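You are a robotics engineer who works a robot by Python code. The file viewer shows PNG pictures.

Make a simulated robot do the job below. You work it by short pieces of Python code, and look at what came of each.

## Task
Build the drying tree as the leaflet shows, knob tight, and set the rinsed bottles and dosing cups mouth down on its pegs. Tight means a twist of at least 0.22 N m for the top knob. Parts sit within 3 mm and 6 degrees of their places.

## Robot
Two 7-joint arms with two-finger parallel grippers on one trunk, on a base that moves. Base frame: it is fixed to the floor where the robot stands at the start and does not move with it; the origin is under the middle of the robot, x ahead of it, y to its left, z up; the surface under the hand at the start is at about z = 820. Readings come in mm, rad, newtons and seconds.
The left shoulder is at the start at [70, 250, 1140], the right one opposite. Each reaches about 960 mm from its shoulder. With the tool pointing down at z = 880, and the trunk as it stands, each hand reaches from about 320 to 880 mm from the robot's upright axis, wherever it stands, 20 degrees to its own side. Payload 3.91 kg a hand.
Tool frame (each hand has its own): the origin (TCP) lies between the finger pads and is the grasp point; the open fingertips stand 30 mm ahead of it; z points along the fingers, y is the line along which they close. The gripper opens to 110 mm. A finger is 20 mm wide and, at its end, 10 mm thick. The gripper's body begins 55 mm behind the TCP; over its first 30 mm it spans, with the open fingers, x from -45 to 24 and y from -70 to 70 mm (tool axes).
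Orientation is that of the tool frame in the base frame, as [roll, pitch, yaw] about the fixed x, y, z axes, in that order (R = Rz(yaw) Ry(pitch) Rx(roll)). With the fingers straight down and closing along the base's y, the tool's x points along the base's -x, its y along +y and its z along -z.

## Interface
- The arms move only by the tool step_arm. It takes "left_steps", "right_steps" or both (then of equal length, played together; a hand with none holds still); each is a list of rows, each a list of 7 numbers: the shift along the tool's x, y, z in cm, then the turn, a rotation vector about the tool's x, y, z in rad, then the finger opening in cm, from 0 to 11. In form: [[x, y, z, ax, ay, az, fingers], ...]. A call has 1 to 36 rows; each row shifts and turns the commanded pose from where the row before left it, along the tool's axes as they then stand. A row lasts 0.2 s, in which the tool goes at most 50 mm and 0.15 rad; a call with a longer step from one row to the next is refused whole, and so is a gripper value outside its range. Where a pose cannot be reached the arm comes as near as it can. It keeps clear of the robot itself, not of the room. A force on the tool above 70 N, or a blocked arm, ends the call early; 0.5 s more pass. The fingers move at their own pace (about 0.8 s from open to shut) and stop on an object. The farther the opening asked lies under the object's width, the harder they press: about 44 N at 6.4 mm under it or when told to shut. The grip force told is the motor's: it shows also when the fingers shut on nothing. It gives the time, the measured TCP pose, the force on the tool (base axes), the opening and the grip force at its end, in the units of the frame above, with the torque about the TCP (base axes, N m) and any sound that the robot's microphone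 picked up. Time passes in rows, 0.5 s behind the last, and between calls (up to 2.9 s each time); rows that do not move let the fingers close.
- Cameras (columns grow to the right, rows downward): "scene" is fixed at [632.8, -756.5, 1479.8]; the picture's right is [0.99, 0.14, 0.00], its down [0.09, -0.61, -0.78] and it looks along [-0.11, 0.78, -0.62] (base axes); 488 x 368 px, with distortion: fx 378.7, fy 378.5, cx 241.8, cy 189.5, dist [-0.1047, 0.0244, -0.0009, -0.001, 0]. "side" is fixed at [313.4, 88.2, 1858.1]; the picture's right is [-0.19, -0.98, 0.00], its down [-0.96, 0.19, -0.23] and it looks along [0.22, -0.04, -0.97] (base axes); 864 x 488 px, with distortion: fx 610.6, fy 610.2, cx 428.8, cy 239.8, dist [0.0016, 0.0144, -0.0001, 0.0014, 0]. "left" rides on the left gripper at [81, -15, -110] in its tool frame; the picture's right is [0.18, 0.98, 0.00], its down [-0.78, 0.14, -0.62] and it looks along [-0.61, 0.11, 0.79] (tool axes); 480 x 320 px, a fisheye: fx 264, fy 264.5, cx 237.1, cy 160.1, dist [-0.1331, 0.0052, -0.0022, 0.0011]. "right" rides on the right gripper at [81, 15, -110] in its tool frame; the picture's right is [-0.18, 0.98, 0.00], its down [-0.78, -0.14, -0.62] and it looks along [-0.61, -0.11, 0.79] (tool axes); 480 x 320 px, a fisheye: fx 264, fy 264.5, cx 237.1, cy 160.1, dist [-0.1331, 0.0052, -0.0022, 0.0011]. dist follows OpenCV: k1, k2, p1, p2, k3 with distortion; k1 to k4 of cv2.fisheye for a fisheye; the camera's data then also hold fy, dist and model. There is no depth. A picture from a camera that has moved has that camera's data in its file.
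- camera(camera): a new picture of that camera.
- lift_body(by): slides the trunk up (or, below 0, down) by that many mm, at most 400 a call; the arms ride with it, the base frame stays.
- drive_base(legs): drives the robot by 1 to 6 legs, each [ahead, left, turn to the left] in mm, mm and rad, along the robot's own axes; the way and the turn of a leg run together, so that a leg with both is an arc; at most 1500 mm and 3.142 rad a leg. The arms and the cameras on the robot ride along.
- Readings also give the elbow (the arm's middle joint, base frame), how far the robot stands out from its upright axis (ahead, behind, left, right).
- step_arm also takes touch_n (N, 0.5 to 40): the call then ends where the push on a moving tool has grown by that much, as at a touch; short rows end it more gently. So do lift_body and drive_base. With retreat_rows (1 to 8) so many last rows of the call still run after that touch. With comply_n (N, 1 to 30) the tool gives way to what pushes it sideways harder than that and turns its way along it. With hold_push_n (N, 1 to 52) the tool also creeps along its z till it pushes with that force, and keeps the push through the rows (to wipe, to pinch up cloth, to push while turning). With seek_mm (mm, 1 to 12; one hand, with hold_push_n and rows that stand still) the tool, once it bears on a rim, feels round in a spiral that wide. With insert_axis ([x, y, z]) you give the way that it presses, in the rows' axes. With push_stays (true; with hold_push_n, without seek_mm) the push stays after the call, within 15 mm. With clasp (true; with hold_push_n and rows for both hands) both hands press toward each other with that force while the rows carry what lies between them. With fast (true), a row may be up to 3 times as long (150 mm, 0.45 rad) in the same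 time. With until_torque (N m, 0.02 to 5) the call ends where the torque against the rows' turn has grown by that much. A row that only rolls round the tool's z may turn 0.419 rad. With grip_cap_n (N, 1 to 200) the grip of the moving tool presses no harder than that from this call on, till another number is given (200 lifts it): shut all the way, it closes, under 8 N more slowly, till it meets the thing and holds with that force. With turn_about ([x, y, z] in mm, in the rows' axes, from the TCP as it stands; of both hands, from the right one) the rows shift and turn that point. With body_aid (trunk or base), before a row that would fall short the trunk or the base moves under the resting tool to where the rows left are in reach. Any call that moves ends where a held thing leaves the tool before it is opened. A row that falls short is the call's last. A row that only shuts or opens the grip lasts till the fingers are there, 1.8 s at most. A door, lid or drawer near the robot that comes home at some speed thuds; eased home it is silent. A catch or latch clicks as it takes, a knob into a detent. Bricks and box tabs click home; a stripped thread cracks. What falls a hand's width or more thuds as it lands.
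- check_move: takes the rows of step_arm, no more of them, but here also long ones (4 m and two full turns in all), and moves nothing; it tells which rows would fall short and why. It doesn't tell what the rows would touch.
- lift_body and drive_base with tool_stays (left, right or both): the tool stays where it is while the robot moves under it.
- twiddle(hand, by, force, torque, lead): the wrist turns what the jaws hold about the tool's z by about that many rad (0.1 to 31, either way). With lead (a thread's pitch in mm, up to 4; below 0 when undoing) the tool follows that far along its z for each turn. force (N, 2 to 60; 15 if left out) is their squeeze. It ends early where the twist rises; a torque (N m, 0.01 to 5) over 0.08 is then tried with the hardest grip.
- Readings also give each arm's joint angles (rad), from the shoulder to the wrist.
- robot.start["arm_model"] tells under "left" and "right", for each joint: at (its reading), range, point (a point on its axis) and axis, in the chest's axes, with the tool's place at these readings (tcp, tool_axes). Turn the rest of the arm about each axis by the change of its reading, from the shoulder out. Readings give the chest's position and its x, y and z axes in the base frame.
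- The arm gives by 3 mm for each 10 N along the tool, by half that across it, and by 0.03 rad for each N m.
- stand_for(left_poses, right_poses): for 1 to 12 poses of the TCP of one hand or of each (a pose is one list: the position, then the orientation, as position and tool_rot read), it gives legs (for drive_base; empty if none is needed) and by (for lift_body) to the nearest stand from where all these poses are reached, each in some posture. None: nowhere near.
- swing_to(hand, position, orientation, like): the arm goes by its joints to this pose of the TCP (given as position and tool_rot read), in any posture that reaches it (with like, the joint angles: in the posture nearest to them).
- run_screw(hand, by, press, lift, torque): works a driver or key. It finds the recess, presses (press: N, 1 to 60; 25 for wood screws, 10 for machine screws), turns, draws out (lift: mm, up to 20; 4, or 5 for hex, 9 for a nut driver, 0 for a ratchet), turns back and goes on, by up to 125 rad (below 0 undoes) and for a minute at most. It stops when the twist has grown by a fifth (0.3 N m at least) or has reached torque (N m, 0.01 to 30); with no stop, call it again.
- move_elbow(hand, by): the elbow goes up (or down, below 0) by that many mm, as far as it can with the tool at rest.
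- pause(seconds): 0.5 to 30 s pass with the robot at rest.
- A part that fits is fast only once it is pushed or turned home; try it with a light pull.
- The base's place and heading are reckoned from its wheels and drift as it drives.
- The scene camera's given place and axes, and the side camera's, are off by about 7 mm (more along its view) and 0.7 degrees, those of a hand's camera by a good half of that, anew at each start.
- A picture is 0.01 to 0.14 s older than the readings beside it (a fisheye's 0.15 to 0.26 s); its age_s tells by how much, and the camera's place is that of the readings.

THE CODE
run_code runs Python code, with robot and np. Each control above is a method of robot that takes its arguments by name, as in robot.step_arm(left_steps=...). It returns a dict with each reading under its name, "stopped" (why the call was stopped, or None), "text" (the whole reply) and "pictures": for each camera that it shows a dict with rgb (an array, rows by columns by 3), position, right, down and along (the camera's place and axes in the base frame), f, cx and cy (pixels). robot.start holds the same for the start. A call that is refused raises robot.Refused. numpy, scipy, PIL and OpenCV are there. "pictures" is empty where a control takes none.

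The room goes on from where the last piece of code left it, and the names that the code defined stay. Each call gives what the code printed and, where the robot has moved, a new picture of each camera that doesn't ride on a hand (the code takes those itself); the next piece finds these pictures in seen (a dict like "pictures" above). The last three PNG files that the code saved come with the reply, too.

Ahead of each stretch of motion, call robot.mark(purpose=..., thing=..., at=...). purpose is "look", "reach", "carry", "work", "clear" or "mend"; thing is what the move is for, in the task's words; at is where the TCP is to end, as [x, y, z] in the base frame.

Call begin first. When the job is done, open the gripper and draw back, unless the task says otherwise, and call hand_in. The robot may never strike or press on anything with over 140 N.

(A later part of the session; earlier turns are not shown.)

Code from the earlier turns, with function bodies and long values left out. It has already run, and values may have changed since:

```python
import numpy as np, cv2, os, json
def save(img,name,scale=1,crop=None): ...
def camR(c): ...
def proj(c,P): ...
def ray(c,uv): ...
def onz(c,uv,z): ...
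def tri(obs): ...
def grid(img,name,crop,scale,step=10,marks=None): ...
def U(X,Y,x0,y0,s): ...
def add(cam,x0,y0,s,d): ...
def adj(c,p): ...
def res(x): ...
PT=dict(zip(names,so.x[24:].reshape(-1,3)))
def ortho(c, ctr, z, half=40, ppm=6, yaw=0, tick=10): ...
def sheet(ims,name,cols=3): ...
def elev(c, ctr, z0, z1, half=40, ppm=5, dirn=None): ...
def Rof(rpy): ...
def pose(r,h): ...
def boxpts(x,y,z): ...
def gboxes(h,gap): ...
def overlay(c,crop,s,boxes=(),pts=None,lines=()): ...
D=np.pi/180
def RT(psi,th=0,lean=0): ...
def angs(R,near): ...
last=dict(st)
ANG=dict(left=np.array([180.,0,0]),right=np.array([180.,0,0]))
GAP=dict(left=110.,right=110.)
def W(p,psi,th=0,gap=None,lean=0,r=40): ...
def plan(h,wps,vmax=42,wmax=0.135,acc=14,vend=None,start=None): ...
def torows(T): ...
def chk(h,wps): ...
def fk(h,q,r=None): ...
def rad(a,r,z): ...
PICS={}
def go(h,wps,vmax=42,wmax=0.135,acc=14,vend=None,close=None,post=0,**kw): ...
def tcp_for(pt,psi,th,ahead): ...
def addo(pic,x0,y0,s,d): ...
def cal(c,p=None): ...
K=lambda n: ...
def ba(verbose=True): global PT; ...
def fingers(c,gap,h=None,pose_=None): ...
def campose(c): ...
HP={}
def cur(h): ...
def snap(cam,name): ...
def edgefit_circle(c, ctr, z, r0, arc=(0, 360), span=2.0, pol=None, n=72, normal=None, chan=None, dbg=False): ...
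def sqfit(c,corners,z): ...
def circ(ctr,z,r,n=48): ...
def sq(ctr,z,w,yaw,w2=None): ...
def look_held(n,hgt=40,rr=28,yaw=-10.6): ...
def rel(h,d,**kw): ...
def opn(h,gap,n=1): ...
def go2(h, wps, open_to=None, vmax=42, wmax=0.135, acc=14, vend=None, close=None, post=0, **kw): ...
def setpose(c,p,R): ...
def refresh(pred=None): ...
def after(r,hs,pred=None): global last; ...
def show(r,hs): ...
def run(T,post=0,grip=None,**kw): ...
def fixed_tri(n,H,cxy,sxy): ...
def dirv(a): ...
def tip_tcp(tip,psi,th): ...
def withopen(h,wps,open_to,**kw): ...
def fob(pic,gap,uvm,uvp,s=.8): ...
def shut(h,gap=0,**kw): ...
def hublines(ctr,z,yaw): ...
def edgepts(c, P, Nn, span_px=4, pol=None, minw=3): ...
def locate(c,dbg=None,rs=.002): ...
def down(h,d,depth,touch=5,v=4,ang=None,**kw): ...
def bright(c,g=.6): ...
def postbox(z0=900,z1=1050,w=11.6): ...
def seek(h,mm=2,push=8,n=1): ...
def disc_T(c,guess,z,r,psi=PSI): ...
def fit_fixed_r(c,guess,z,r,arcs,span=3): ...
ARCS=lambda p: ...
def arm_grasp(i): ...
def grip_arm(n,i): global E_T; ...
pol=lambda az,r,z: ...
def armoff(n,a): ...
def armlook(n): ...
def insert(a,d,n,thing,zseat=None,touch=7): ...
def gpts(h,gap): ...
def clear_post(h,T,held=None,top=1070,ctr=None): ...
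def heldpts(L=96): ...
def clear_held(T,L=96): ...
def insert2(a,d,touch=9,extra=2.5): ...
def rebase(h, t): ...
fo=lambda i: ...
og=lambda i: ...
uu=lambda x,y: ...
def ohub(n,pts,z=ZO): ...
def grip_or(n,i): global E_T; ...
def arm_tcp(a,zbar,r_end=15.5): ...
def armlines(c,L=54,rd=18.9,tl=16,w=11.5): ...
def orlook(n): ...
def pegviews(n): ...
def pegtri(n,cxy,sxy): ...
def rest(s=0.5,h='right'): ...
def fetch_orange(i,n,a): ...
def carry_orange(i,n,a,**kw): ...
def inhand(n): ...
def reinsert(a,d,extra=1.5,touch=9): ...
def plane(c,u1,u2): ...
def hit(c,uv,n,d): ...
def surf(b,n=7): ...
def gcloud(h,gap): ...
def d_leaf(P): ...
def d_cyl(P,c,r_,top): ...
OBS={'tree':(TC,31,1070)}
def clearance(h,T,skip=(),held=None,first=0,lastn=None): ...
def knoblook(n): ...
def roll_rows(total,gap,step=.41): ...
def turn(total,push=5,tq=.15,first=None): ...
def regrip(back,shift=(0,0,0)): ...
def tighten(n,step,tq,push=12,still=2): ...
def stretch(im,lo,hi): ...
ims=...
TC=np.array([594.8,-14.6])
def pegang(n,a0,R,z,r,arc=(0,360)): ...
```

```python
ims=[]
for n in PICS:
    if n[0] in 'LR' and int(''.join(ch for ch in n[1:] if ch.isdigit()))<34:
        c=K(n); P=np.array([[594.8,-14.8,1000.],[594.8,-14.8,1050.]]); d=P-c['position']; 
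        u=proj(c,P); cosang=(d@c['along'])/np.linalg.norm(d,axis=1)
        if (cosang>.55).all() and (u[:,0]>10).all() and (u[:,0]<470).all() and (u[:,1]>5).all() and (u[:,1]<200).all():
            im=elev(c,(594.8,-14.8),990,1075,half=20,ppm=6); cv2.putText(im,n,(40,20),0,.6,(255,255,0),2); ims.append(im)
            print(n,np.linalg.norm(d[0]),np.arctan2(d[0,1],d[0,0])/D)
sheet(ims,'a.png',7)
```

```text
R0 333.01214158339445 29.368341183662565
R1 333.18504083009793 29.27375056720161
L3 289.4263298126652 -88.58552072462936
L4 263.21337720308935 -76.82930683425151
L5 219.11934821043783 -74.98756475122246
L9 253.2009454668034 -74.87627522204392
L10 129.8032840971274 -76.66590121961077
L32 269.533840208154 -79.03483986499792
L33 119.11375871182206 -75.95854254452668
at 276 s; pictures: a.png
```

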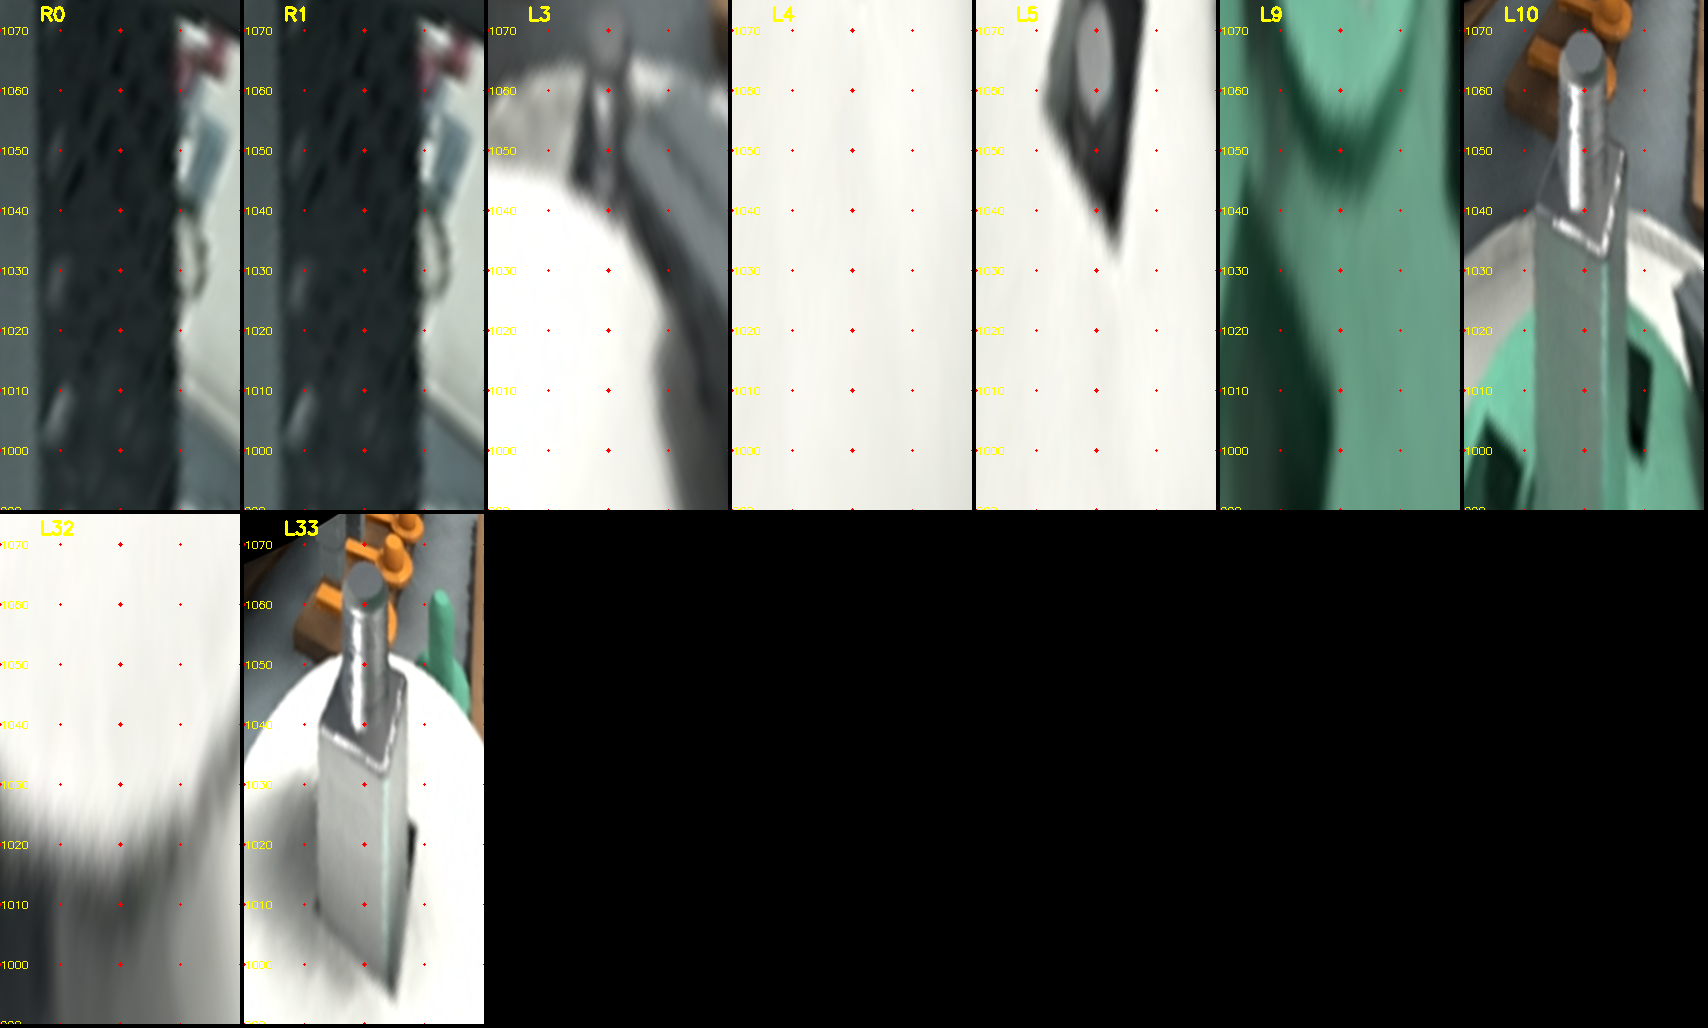

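```python
print(OBS)
pg=np.r_[TC+71.5*np.array([np.cos(125.5*D),np.sin(125.5*D)]),1067]
tL=tcp_for(pg,305.5,65,22); print(pg,tL)
out=np.array([np.cos(125.5*D),np.sin(125.5*D),0])
wps=[W(tL+out*55+[0,0,12],305.5,65,46,r=40),W(tL,305.5,65,46)]
print(chk('left',wps)['text'])
T=plan('left',wps); print(len(T)); print(clearance('left',T))
```

```text
{'tree': (array([594.8, -14.6,   0. ]), 31, 1070), 'gp0': (array([691.16, -32.46,   0.  ]), 14, 966), 'op0': (array([652.08,  24.77,   0.  ]), 19, 1074), 'gp1': (array([612.66,  81.76,   0.  ]), 14, 966), 'op1': (array([555.43,  42.68,   0.  ]), 19, 1074), 'gp2': (array([498.44,   3.26,   0.  ]), 14, 966), 'op2': (array([537.52, -53.97,   0.  ]), 19, 1074), 'gp3': (array([ 576.94, -110.96,    0.  ]), 14, 966), 'op3': (array([634.17, -71.88,   0.  ]), 19, 1074), 'b1': (array([ 786.93, -185.93,  919.17]), 18.5, 920), 'b2': (array([ 776.11, -244.59,  919.34]), 18.5, 920), 'b3': (array([ 765.25, -303.18,  919.39]), 18.5, 920), 'b4': (array([ 754.5 , -361.75,  919.36]), 18.5, 920), 'cA': (array([635.72, 232.25, 852.93]), 17, 855), 'cB': (array([624.25, 141.91, 853.48]), 17, 855), 'cC': (array([525.53, 160.16, 854.11]), 17, 855), 'cD': (array([ 856.88, -141.99,  855.16]), 17, 855)}
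[ 553.28   43.61 1067.  ] [ 541.7    59.84 1076.3 ]
every row is in reach
11
{'op1': 2.8, 'tree': 33.4, 'op2': 49.7, 'op0': 51.8, 'gp2': 90.8}
at 276 s; pictures: scene, side
```

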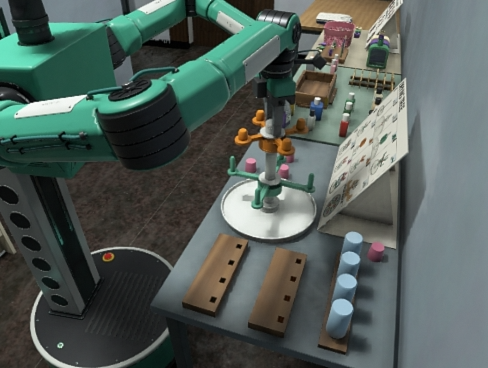

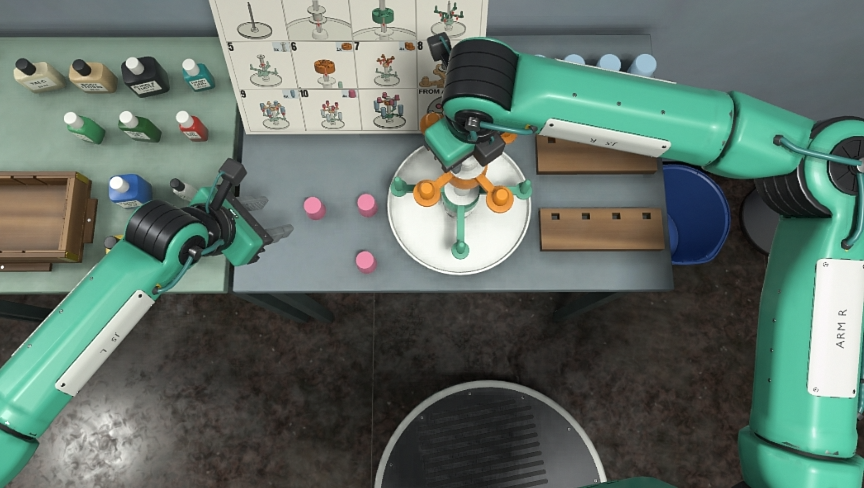

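```python
robot.mark(purpose='reach',thing='orange arm (steady the tree while tightening the knob)',at=[float(x) for x in tL])
wps=[W(tL+out*55+[0,0,12],305.5,65,50,r=40),W(tL+[0,0,1],305.5,65,50)]
r=go('left',wps,vend=6,post=2); show(last,['right'])
snap('left','L68'); snap('side','S68'); snap('scene','C68')
c=K('L68'); pk=np.r_[pegang('S67',119,69.5,1051,19,(60,280))[:2],1051]
tp=c['tp']+c['tR']@np.array([0,0,22]); print('pad pt',tp)
sheet([overlay(c,(100,20,380,240),3,lines=[circ(pk,1051,19),circ(pk,1074,7.5)],pts=np.array([tp])),overlay(K('C68'),(200,70,330,200),5)],'a.png',2)
```

```text
rows 14
left p [ 542.17   60.24 1076.29] (read [544.6, 59.6, 1075.6] ) ang [305.47  65.02  -0.15] gap 49.6 grip 0.1 F [1.0, 0.4, 0.2] T [-0.02, 0.02, 0.05] q [ 1.82  0.89 -1.81  2.24 -2.29  0.46  0.91] elb [328.2, 551.0, 1205.9]
t 279.5 []
 err [ 0.47  0.39 -1.01 -0.03  0.02 -0.15]
right p [ 594.75  -13.63 1090.5 ] (read [594.2, -14.8, 1090.1] ) ang [25.28  0.26  0.07] gap 32.4 grip 44.1 F [4.1, 1.3, 14.3] T [-0.03, 0.07, 0.08] q [ 1.84  0.31 -1.58  1.52 -1.33  1.65  0.78] elb [445.4, -353.7, 1244.0]
t 279.5 []
pad pt [ 553.7    43.96 1066.99]
at 280 s; pictures: scene, side, a.png
```

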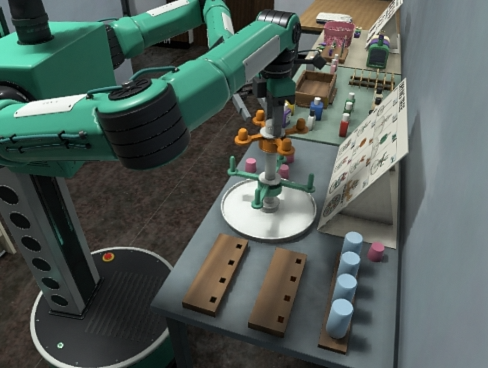

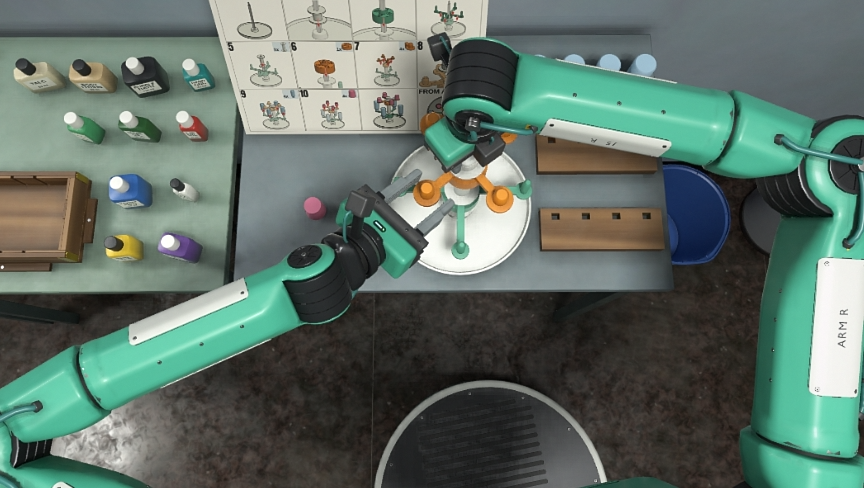

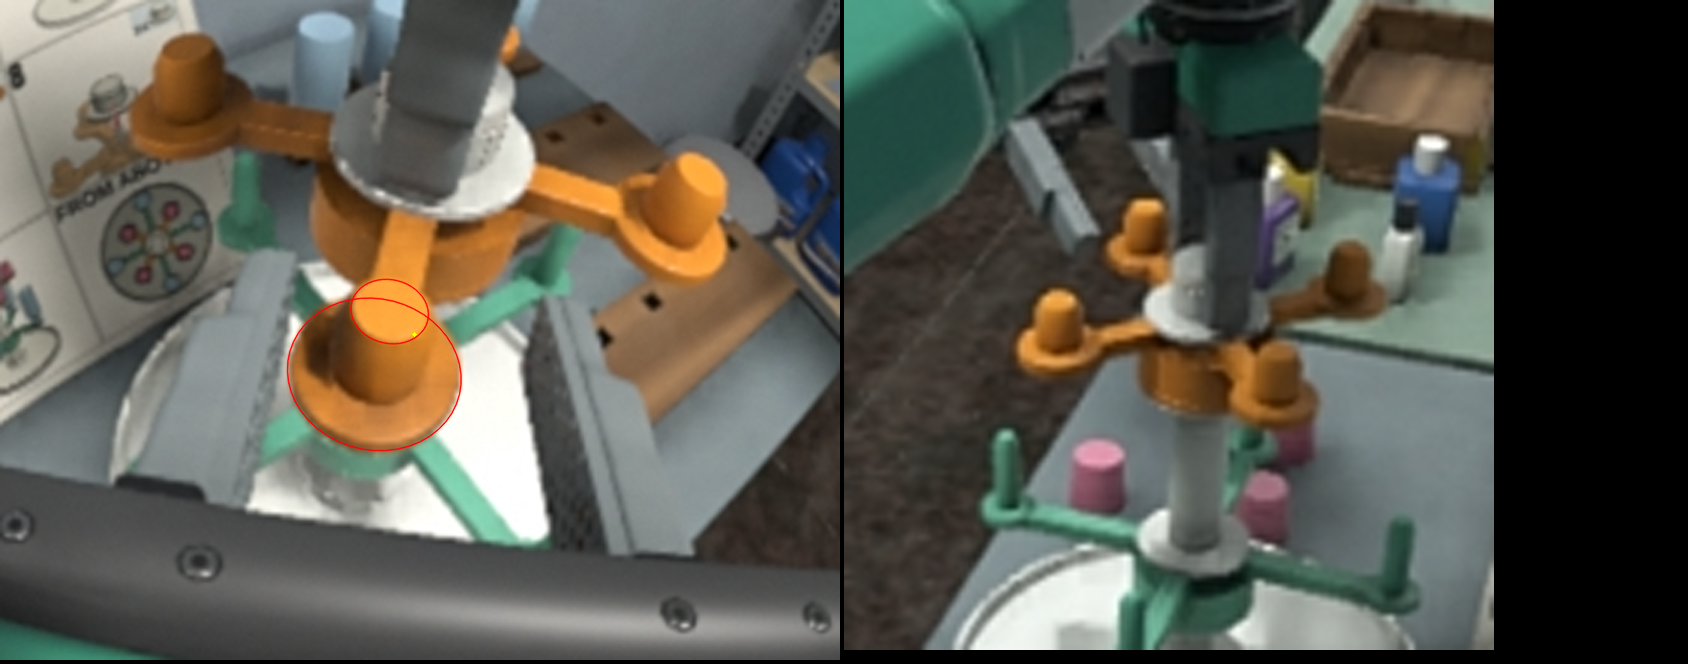

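```python
robot.mark(purpose='work',thing='orange arm (steady the tree while tightening the knob)',at=[float(x) for x in tL])
r=robot.step_arm(left_steps=[[0,0,0,0,0,0,g] for g in (3.8,3.1,2.6,2.1,1.2,1.2)],grip_cap_n=12); GAP['left']=12; after(r,['left','right'])
snap('left','L69'); snap('side','S69'); snap('scene','C69')
print(pegang('S69',214,69.5,1051,19,(100,320)),pegang('S69',169,98,921.5,14,(70,270)),pegang('S69',-100.5,98,921.5,14,(180,330)),pegang('S67',-102,98,921.5,14,(180,330)),pegang('S65',-100,98,921.5,14,(180,330)))
sheet([overlay(K('L69'),(100,20,380,240),3),overlay(K('S69'),(380,120,545,285),5)],'a.png',2)
```

```text
left p [ 544.25   60.48 1076.61] (read [543.8, 60.3, 1075.9] ) ang [305.45  65.03   0.27] gap 20.1 grip 9.9 F [1.9, 2.7, -0.1] T [0.05, -0.03, 0.07] q [ 1.81  0.9  -1.8   2.24 -2.29  0.47  0.92] elb [327.7, 548.0, 1200.8]
right p [ 594.81  -13.88 1090.98] (read [594.2, -14.8, 1090.1] ) ang [25.32  0.37  0.  ] gap 32.4 grip 43.8 F [2.0, -0.1, 14.5] T [0.0, 0.02, 0.11] q [ 1.84  0.32 -1.58  1.52 -1.33  1.65  0.77] elb [445.4, -353.7, 1244.0]
t 282.3 []
[ 533.18  -50.79   71.46 -149.57   19.03    0.16] [497.16   6.35  99.86 167.89  13.62   0.1 ] [ 574.88 -110.02   97.47 -101.79   14.82    0.25] [ 573.71 -110.4    98.1  -102.42   14.23    0.4 ] [ 579.09 -110.59   97.26  -99.29   15.06    0.15]
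at 282 s; pictures: scene, side, a.png
```

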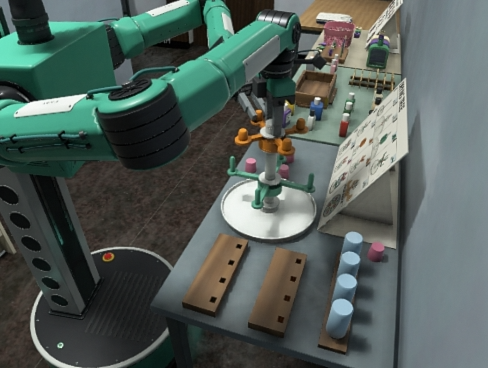

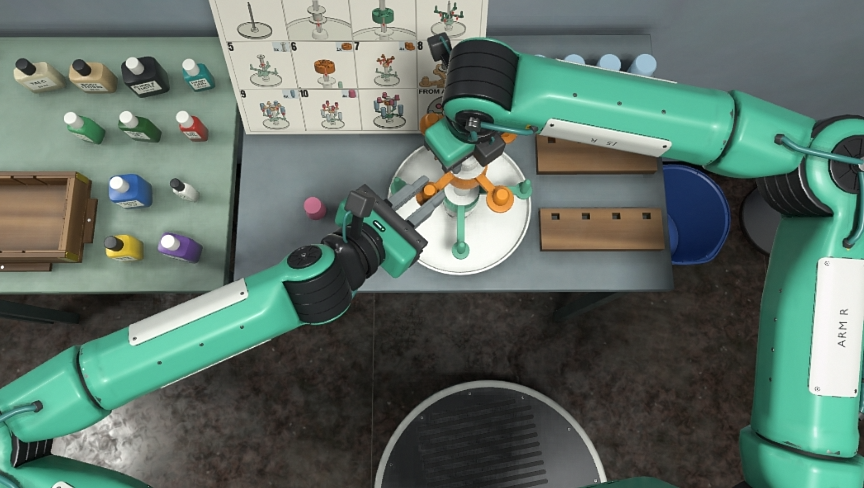

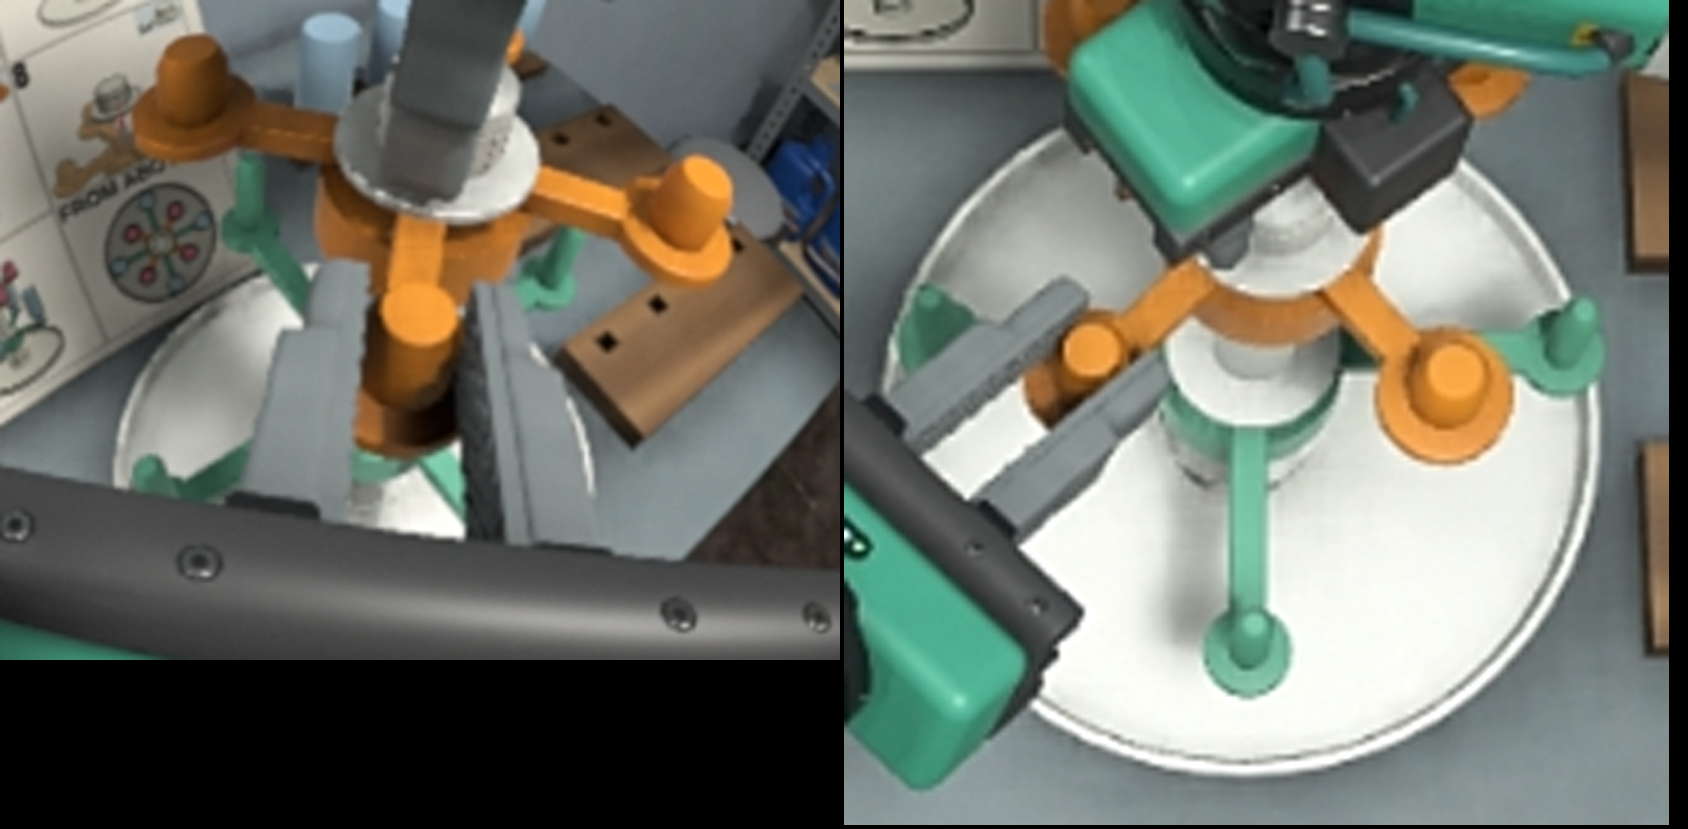

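```python
robot.mark(purpose='work',thing='orange arm (steady the tree while tightening the knob)',at=[539,58,1076])
dl=HP['left']['tR'].T@(dirv(215.5)*3.0)/10
r=robot.step_arm(left_steps=[[0,0,0,0,0,0,1.2]]+[[*map(float,dl/3),0,0,0,1.2]]*3+[[0,0,0,0,0,0,1.2]]*2,right_steps=[[0,0,-.2,0,0,0,0],[0,0,-.17,0,0,0,0]]+[[0,0,0,0,0,0,0]]*4); after(r,['left','right'])
print(r.get('left_mean force'),r.get('right_mean force'))
snap('left','L70'); snap('side','S70'); snap('scene','C70')
def tops(n):
    c=K(n); o=[]
    for a0 in (123,212):
        g=TC+71.5*dirv(a0)[:2]; m,rr,e,k=edgefit_circle(c,g,1074,7.5,span=3.5); v=m-TC; o.append(np.r_[np.hypot(*v),np.arctan2(v[1],v[0])/D%360,rr])
    return o
for n in ('S65','S67','S69','S70'): print(n,tops(n))
print(pegang('S70',214,69.5,1051,19,(100,320)),pegang('S70',169,98,921.5,14,(70,270)))
```

```text
left p [ 541.52   59.25 1076.29] (read [542.8, 59.3, 1077.5] ) ang [305.44  65.05   0.61] gap 19.7 grip 9.7 F [3.8, 4.4, 0.2] T [0.12, -0.01, 0.2] q [ 1.8   0.89 -1.79  2.25 -2.31  0.49  0.93] elb [325.4, 547.9, 1201.4]
right p [ 594.86  -13.88 1091.04] (read [594.2, -14.8, 1090.1] ) ang [25.42  0.34  0.03] gap 32.4 grip 43.6 F [-1.6, -2.7, 5.4] T [0.09, -0.05, 0.18] q [ 1.84  0.32 -1.58  1.52 -1.33  1.65  0.77] elb [445.4, -353.7, 1244.0]
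t 283.6 []
[4.82, 4.17, 0.22] [-2.49, -1.64, 5.84]
S65 [array([ 71.92, 125.93,   7.52]), array([ 72.74, 215.38,   7.42])]
S67 [array([ 71.45, 119.69,   7.49]), array([ 71.81, 208.96,   7.44])]
S69 [array([ 70.33, 123.31,   7.4 ]), array([ 71.87, 209.31,   7.44])]
S70 [array([ 70.17, 124.9 ,   7.43]), array([ 71.94, 210.13,   7.45])]
[ 533.02  -50.12   71.26 -150.1    19.55    0.19] [497.5    5.62  99.38 168.26  13.98   0.1 ]
at 284 s; pictures: scene, side
```

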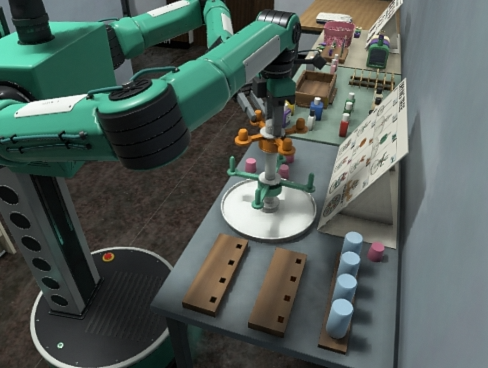

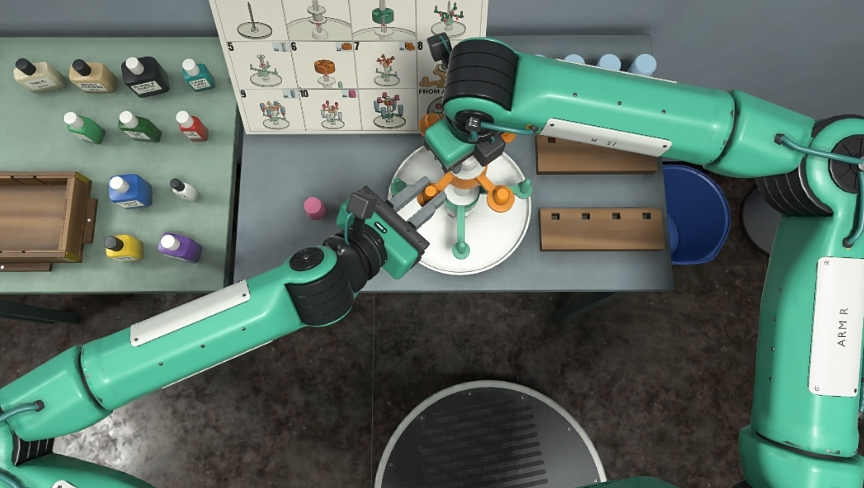

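```python
ims=[]
for n in ('L10','L33','L11'):
    im=ortho(K(n),TC,1043,half=15,ppm=20,yaw=-10.5*D,tick=0)
    for v in (-6,6):
        cv2.line(im,(int((15+v)*20),0),(int((15+v)*20),600),(255,0,0),1); cv2.line(im,(0,int((15+v)*20)),(600,int((15+v)*20)),(255,0,0),1)
    ims.append(im)
for n in ('L37','S38','S47'):
    im=ortho(K(n),TC,1053.8,half=15,ppm=20,yaw=-10.5*D,tick=0)
    for v in (-6,6):
        cv2.line(im,(int((15+v)*20),0),(int((15+v)*20),600),(255,0,0),1); cv2.line(im,(0,int((15+v)*20)),(600,int((15+v)*20)),(255,0,0),1)
    ims.append(im)
sheet(ims,'a.png',3)
```

```text
at 284 s; pictures: a.png
```

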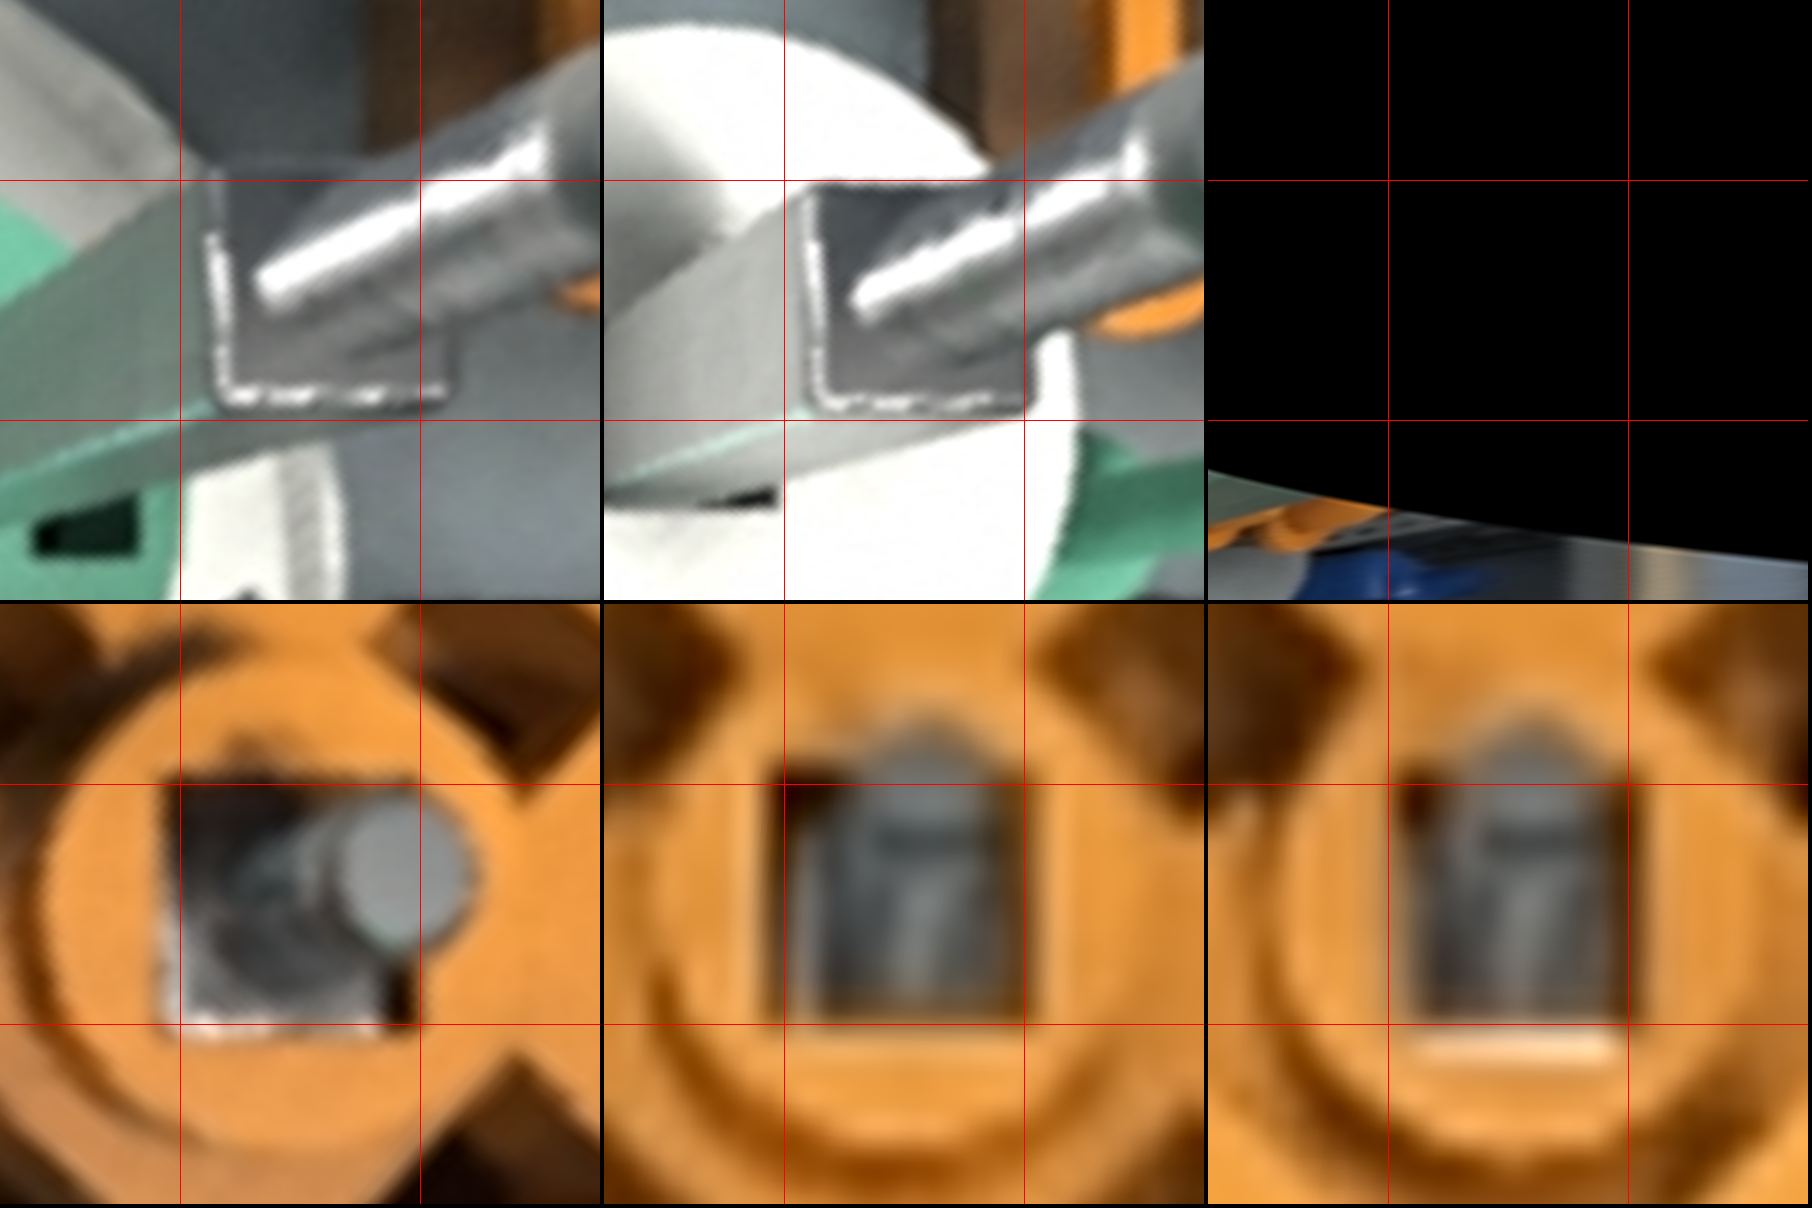

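```python
robot.mark(purpose='mend',thing='orange hub (turn it back to the middle of its play)',at=[537,56,1076])
dl=HP['left']['tR'].T@(dirv(217)*4.0+dirv(127)*.8)/10
ps=cur('right')[3]
r=robot.step_arm(left_steps=[[*map(float,dl/4),0,0,0,1.2]]*4+[[0,0,0,0,0,0,1.2]]*2,right_steps=[[0,0,0,0,0,-.045,0]]*4+[[0,0,0,0,0,0,0]]*2); ANG['right']=np.array([ps+10,0,0]); after(r,['left','right'])
print(r.get('left_mean force'),r.get('right_mean force'))
snap('left','L71'); snap('side','S71'); snap('scene','C71')
print(tops('S71'),pegang('S71',169,98,921.5,14,(70,270)))
```

```text
left p [ 538.54   56.68 1077.15] (read [538.3, 56.5, 1075.9] ) ang [305.21  65.2    0.71] gap 19.9 grip 10.5 F [1.7, 4.0, 0.9] T [0.09, -0.06, 0.1] q [ 1.8   0.89 -1.78  2.26 -2.32  0.5   0.94] elb [331.8, 547.3, 1199.0]
right p [ 594.17  -14.96 1090.48] (read [594.3, -14.7, 1090.2] ) ang [35.11  0.17  0.1 ] gap 32.4 grip 44.2 F [1.0, -1.2, 5.5] T [-0.02, 0.06, -0.01] q [ 1.83  0.32 -1.56  1.52 -1.33  1.66  0.6 ] elb [445.1, -357.1, 1240.5]
t 284.9 []
[2.08, 3.72, 0.71] [1.18, -0.54, 5.7]
[array([ 70.59, 128.93,   7.47]), array([ 72.47, 214.95,   7.42])] [496.63   3.67  99.85 169.46  13.69   0.11]
at 285 s; pictures: scene, side
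```

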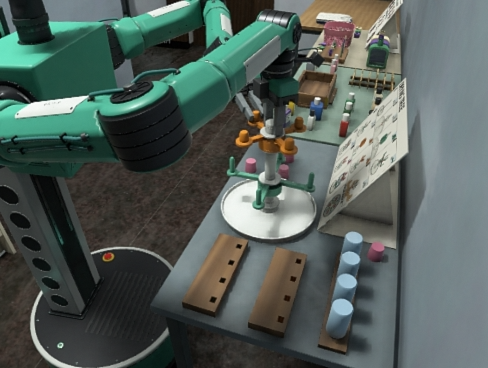

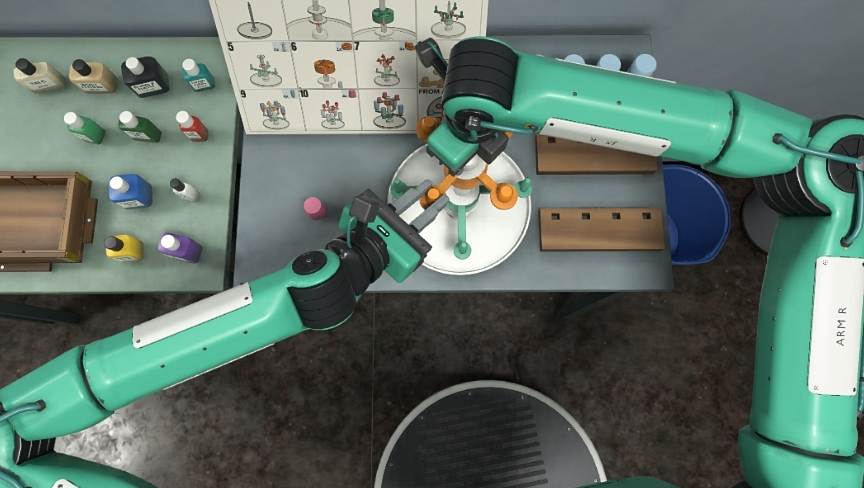

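```python
robot.mark(purpose='work',thing='knob',at=[595,-14,1091])
r=tighten(22,.07,.33,push=4,still=0); show(last,['left'])
print(r['stopped'])
snap('left','L72'); snap('side','S72'); snap('scene','C72')
print(tops('S72'),pegang('S72',169,98,921.5,14,(70,270)))
```

```text
right p [ 595.35  -14.83 1090.5 ] (read [594.3, -15.0, 1090.1] ) ang [-1.75  0.08  0.05] gap 32.4 grip 43.7 F [-1.0, 0.9, -0.3] T [0.05, -0.09, -0.08] q [ 1.85  0.31 -1.6   1.52 -1.31  1.63  1.24] elb [442.5, -355.2, 1252.6]
t 288.5 ['stopped in row 10 (right hand): the torque grew by the amount asked; the commanded pose is now the measured one']
turned 0.6370000000000001
left p [ 537.85   56.76 1076.41] (read [538.4, 56.2, 1076.0] ) ang [305.39  65.04   0.42] gap 19.9 grip 9.9 F [0.2, 0.3, 0.2] T [0.0, 0.03, 0.0] q [ 1.8   0.89 -1.78  2.26 -2.32  0.5   0.94] elb [331.8, 547.3, 1199.0]
t 288.5 ['stopped in row 10 (right hand): the torque grew by the amount asked; the commanded pose is now the measured one']
stopped in row 10 (right hand): the torque grew by the amount asked; the commanded pose is now the measured one
[array([ 70.62, 128.28,   8.09]), array([ 73.4 , 211.87,  11.69])] [496.52   3.4   99.92 169.62  13.68   0.11]
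at 289 s; pictures: scene, side
```

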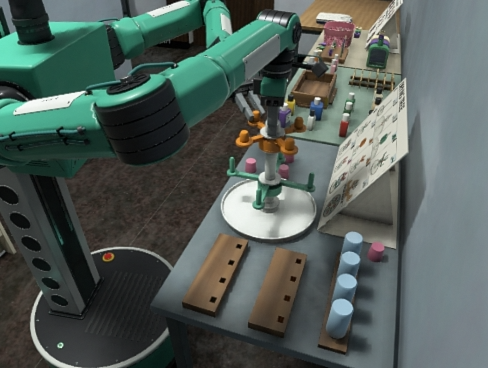

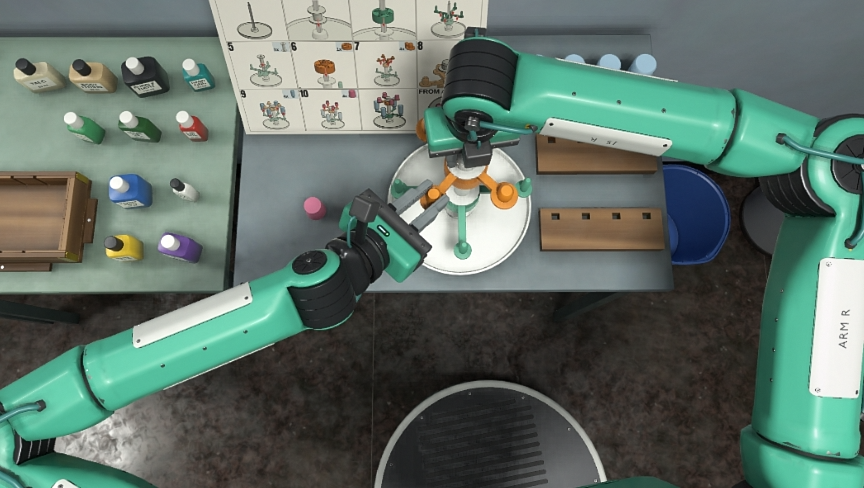

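```python
robot.mark(purpose='work',thing='knob',at=[595,-14,1091])
r=tighten(11,.05,.46,push=3,still=0); show(last,['left'])
print(r['stopped'])
snap('left','L73'); snap('side','S73'); snap('scene','C73')
print(tops('S73'),pegang('S73',215,71.5,1051,19,(100,320)),pegang('S73',169,98,921.5,14,(70,270)))
sheet([overlay(K('L73'),(100,20,380,240),3),overlay(K('S73'),(380,120,545,285),5)],'a.png',2)
```

```text
right p [ 595.87  -14.37 1090.47] (read [596.0, -15.0, 1089.4] ) ang [-25.75  -0.05  -0.01] gap 32.6 grip 44.4 F [-1.7, 0.2, 0.3] T [0.03, -0.01, -0.14] q [ 1.88  0.31 -1.63  1.52 -1.29  1.62  1.65] elb [439.8, -353.2, 1259.7]
t 292.6 ['stopped in row 11 (right hand): the torque grew by the amount asked; the commanded pose is now the measured one']
turned 0.4099999999999999
left p [ 538.17   56.89 1076.4 ] (read [538.8, 56.4, 1075.9] ) ang [305.38  65.12   0.39] gap 19.9 grip 9.8 F [1.9, 1.4, -0.4] T [0.02, 0.03, -0.01] q [ 1.8   0.89 -1.78  2.26 -2.32  0.5   0.94] elb [331.8, 547.3, 1199.0]
t 292.6 ['stopped in row 11 (right hand): the torque grew by the amount asked; the commanded pose is now the measured one']
stopped in row 11 (right hand): the torque grew by the amount asked; the commanded pose is now the measured one
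[array([ 70.64, 128.08,   8.15]), array([ 72.27, 214.92,   7.4 ])] [ 535.53  -55.22   71.85 -145.58   19.32    0.19] [496.89   3.99  99.66 169.25  13.89   0.11]
at 293 s; pictures: scene, side, a.png
```

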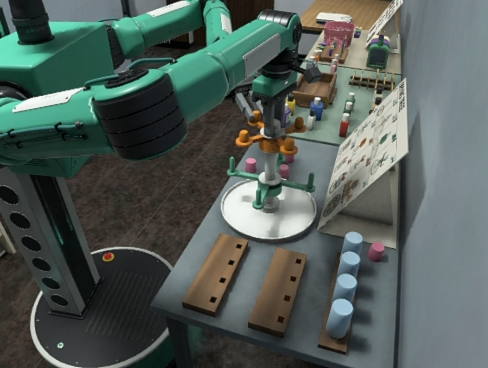

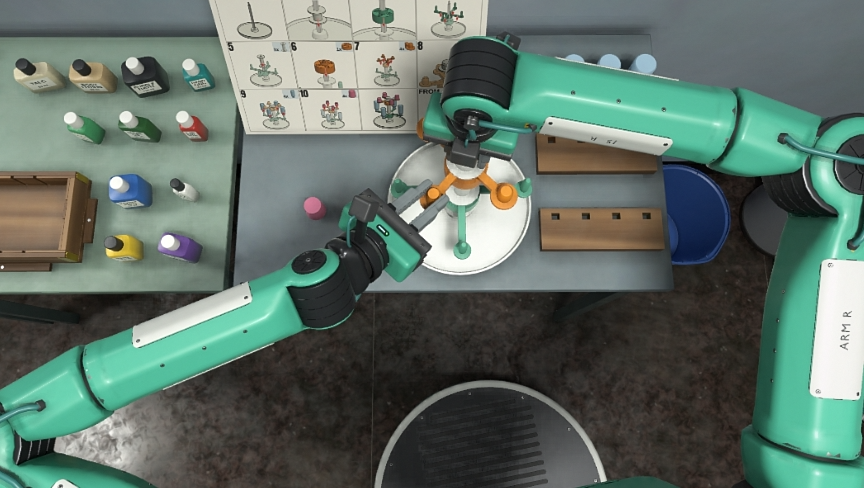

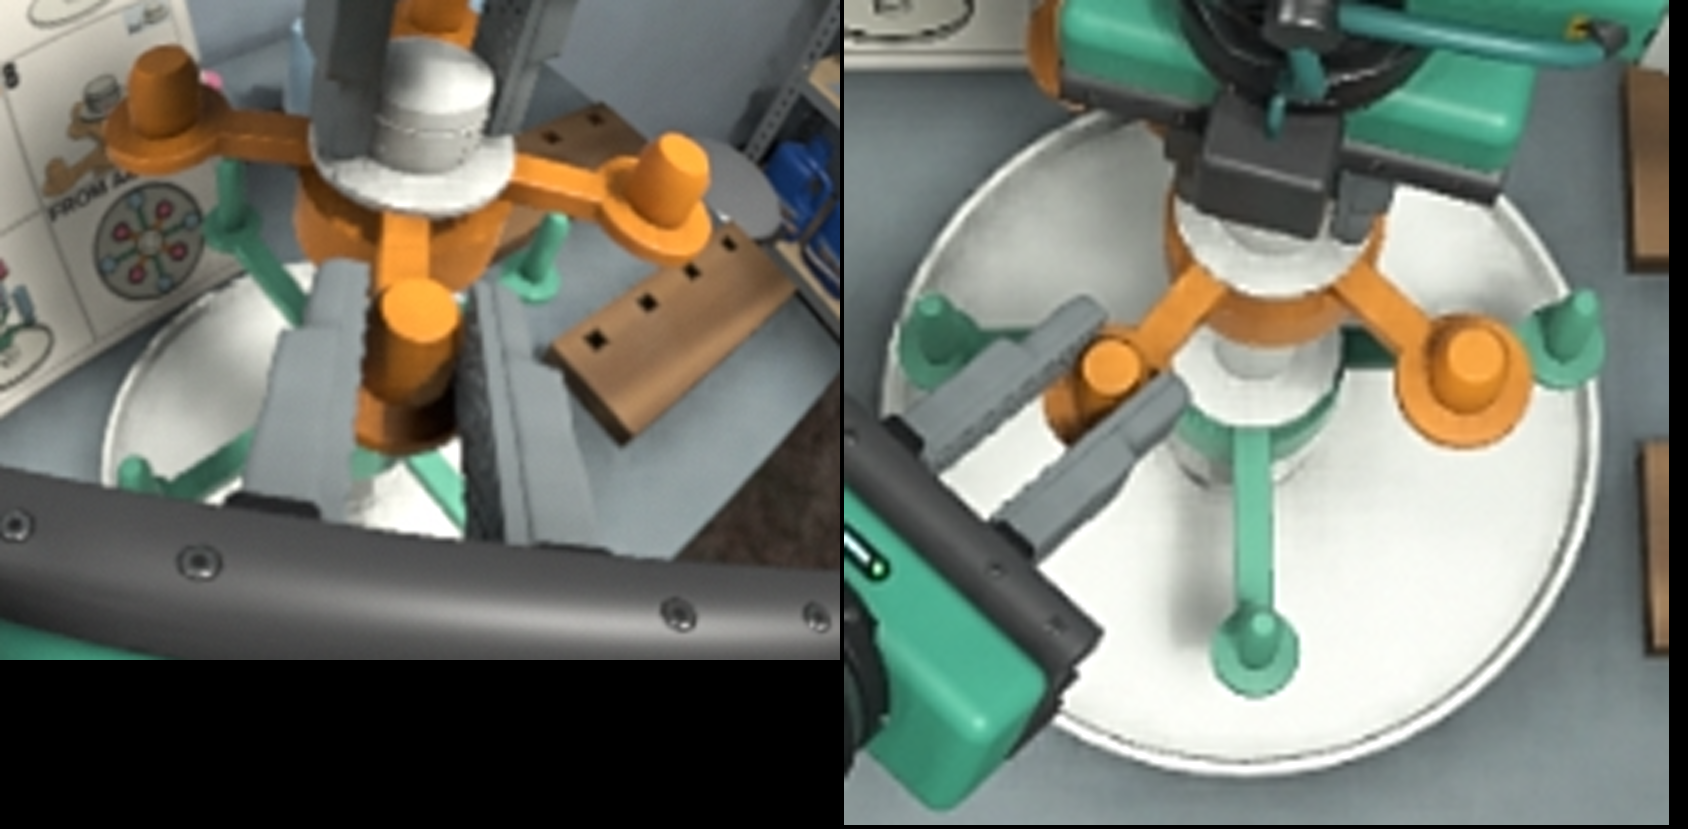

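```python
ims=[overlay(bright(K('C73'),.7),(305,220,400,360),6),elev(bright(K('C73'),.7),PT['b4'],800,935,half=45,ppm=6)]
for n in PICS:
    if n[0]=='R':
        c=K(n); best=None
        for b in ('b1','b2','b3','b4'):
            P=np.array([np.r_[PT[b][:2],850.],PT[b]]); d=P-c['position']; u=proj(c,P); ca=(d@c['along'])/np.linalg.norm(d,axis=1)
            if (ca>.5).all() and (u[:,0]>10).all() and (u[:,0]<470).all() and (u[:,1]>5).all() and (u[:,1]<180).all():
                dd=np.linalg.norm(d[0]); 
                if best is None or dd<best[0]: best=(dd,b,np.arcsin(-d[0,2]/dd)/D)
        if best and best[0]<330: print(n,best)
sheet(ims,'a.png',2)
```

```text
at 293 s; pictures: a.png
```

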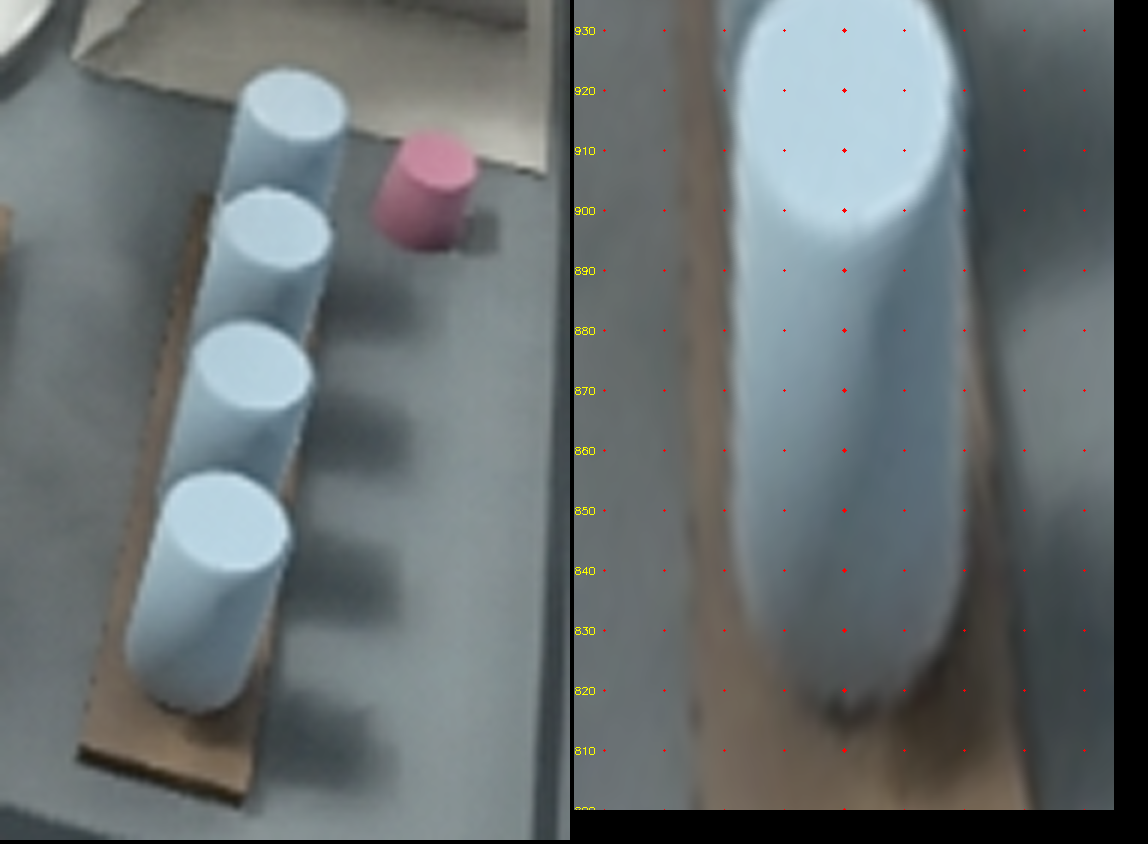

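```python
L=[]
for n in PICS:
    if n[0] in 'RL':
        c=K(n)
        for b in ('b1','b2','b3','b4'):
            P=np.array([np.r_[PT[b][:2],835.],PT[b]]); d=P-c['position']; u=proj(c,P); ca=(d@c['along'])/np.linalg.norm(d,axis=1)
            if (ca>.3).all() and (u[:,0]>10).all() and (u[:,0]<470).all() and (u[:,1]>3).all() and (u[:,1]<230).all():
                px=c['rgb'][int(u[:,1].mean()),int(u[:,0].mean())].astype(int)
                dd=np.linalg.norm(d[0])
                if px[2]>px[0]+15 and px[2]>px[1] and px[2]>90: L.append((dd,np.arcsin(-d[0,2]/dd)/D,n,b))
L.sort(key=lambda x:x[0]*(1+x[1]/20))
print(L[:14])
ims=[]
for dd,el,n,b in L[:10]:
    im=elev(K(n),PT[b],800,940,half=35,ppm=5); cv2.putText(im,n+b,(60,20),0,.6,(255,255,0),2); ims.append(im)
sheet(ims,'a.png',5)
```

```text
[(np.float64(409.0234559508218), np.float64(29.573113104782074), 'R21', 'b1'), (np.float64(421.843200021996), np.float64(32.392705961258244), 'R20', 'b1'), (np.float64(467.5551432613447), np.float64(47.66337793513226), 'R42', 'b1'), (np.float64(456.2562329238627), np.float64(49.38070470480878), 'R52', 'b2'), (np.float64(478.8061482853743), np.float64(46.20585907614827), 'R42', 'b2'), (np.float64(423.9706799877636), np.float64(54.771121229350264), 'R52', 'b1'), (np.float64(496.9517511847222), np.float64(44.06501698073074), 'R42', 'b3'), (np.float64(493.6058818916486), np.float64(44.5568766474943), 'R52', 'b3'), (np.float64(521.353702382285), np.float64(41.52314526798758), 'R42', 'b4'), (np.float64(534.9928672460005), np.float64(40.34134419900579), 'R52', 'b4'), (np.float64(454.724003952332), np.float64(52.843726975679836), 'R67', 'b2'), (np.float64(466.0652986439223), np.float64(51.14085066478409), 'R66', 'b2'), (np.float64(487.57379989763456), np.float64(48.01282869685788), 'R67',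 'b3'), (np.float64(499.953707664901), np.float64(46.54448619986774), 'R66', 'b3')]
at 293 s; pictures: a.png
```

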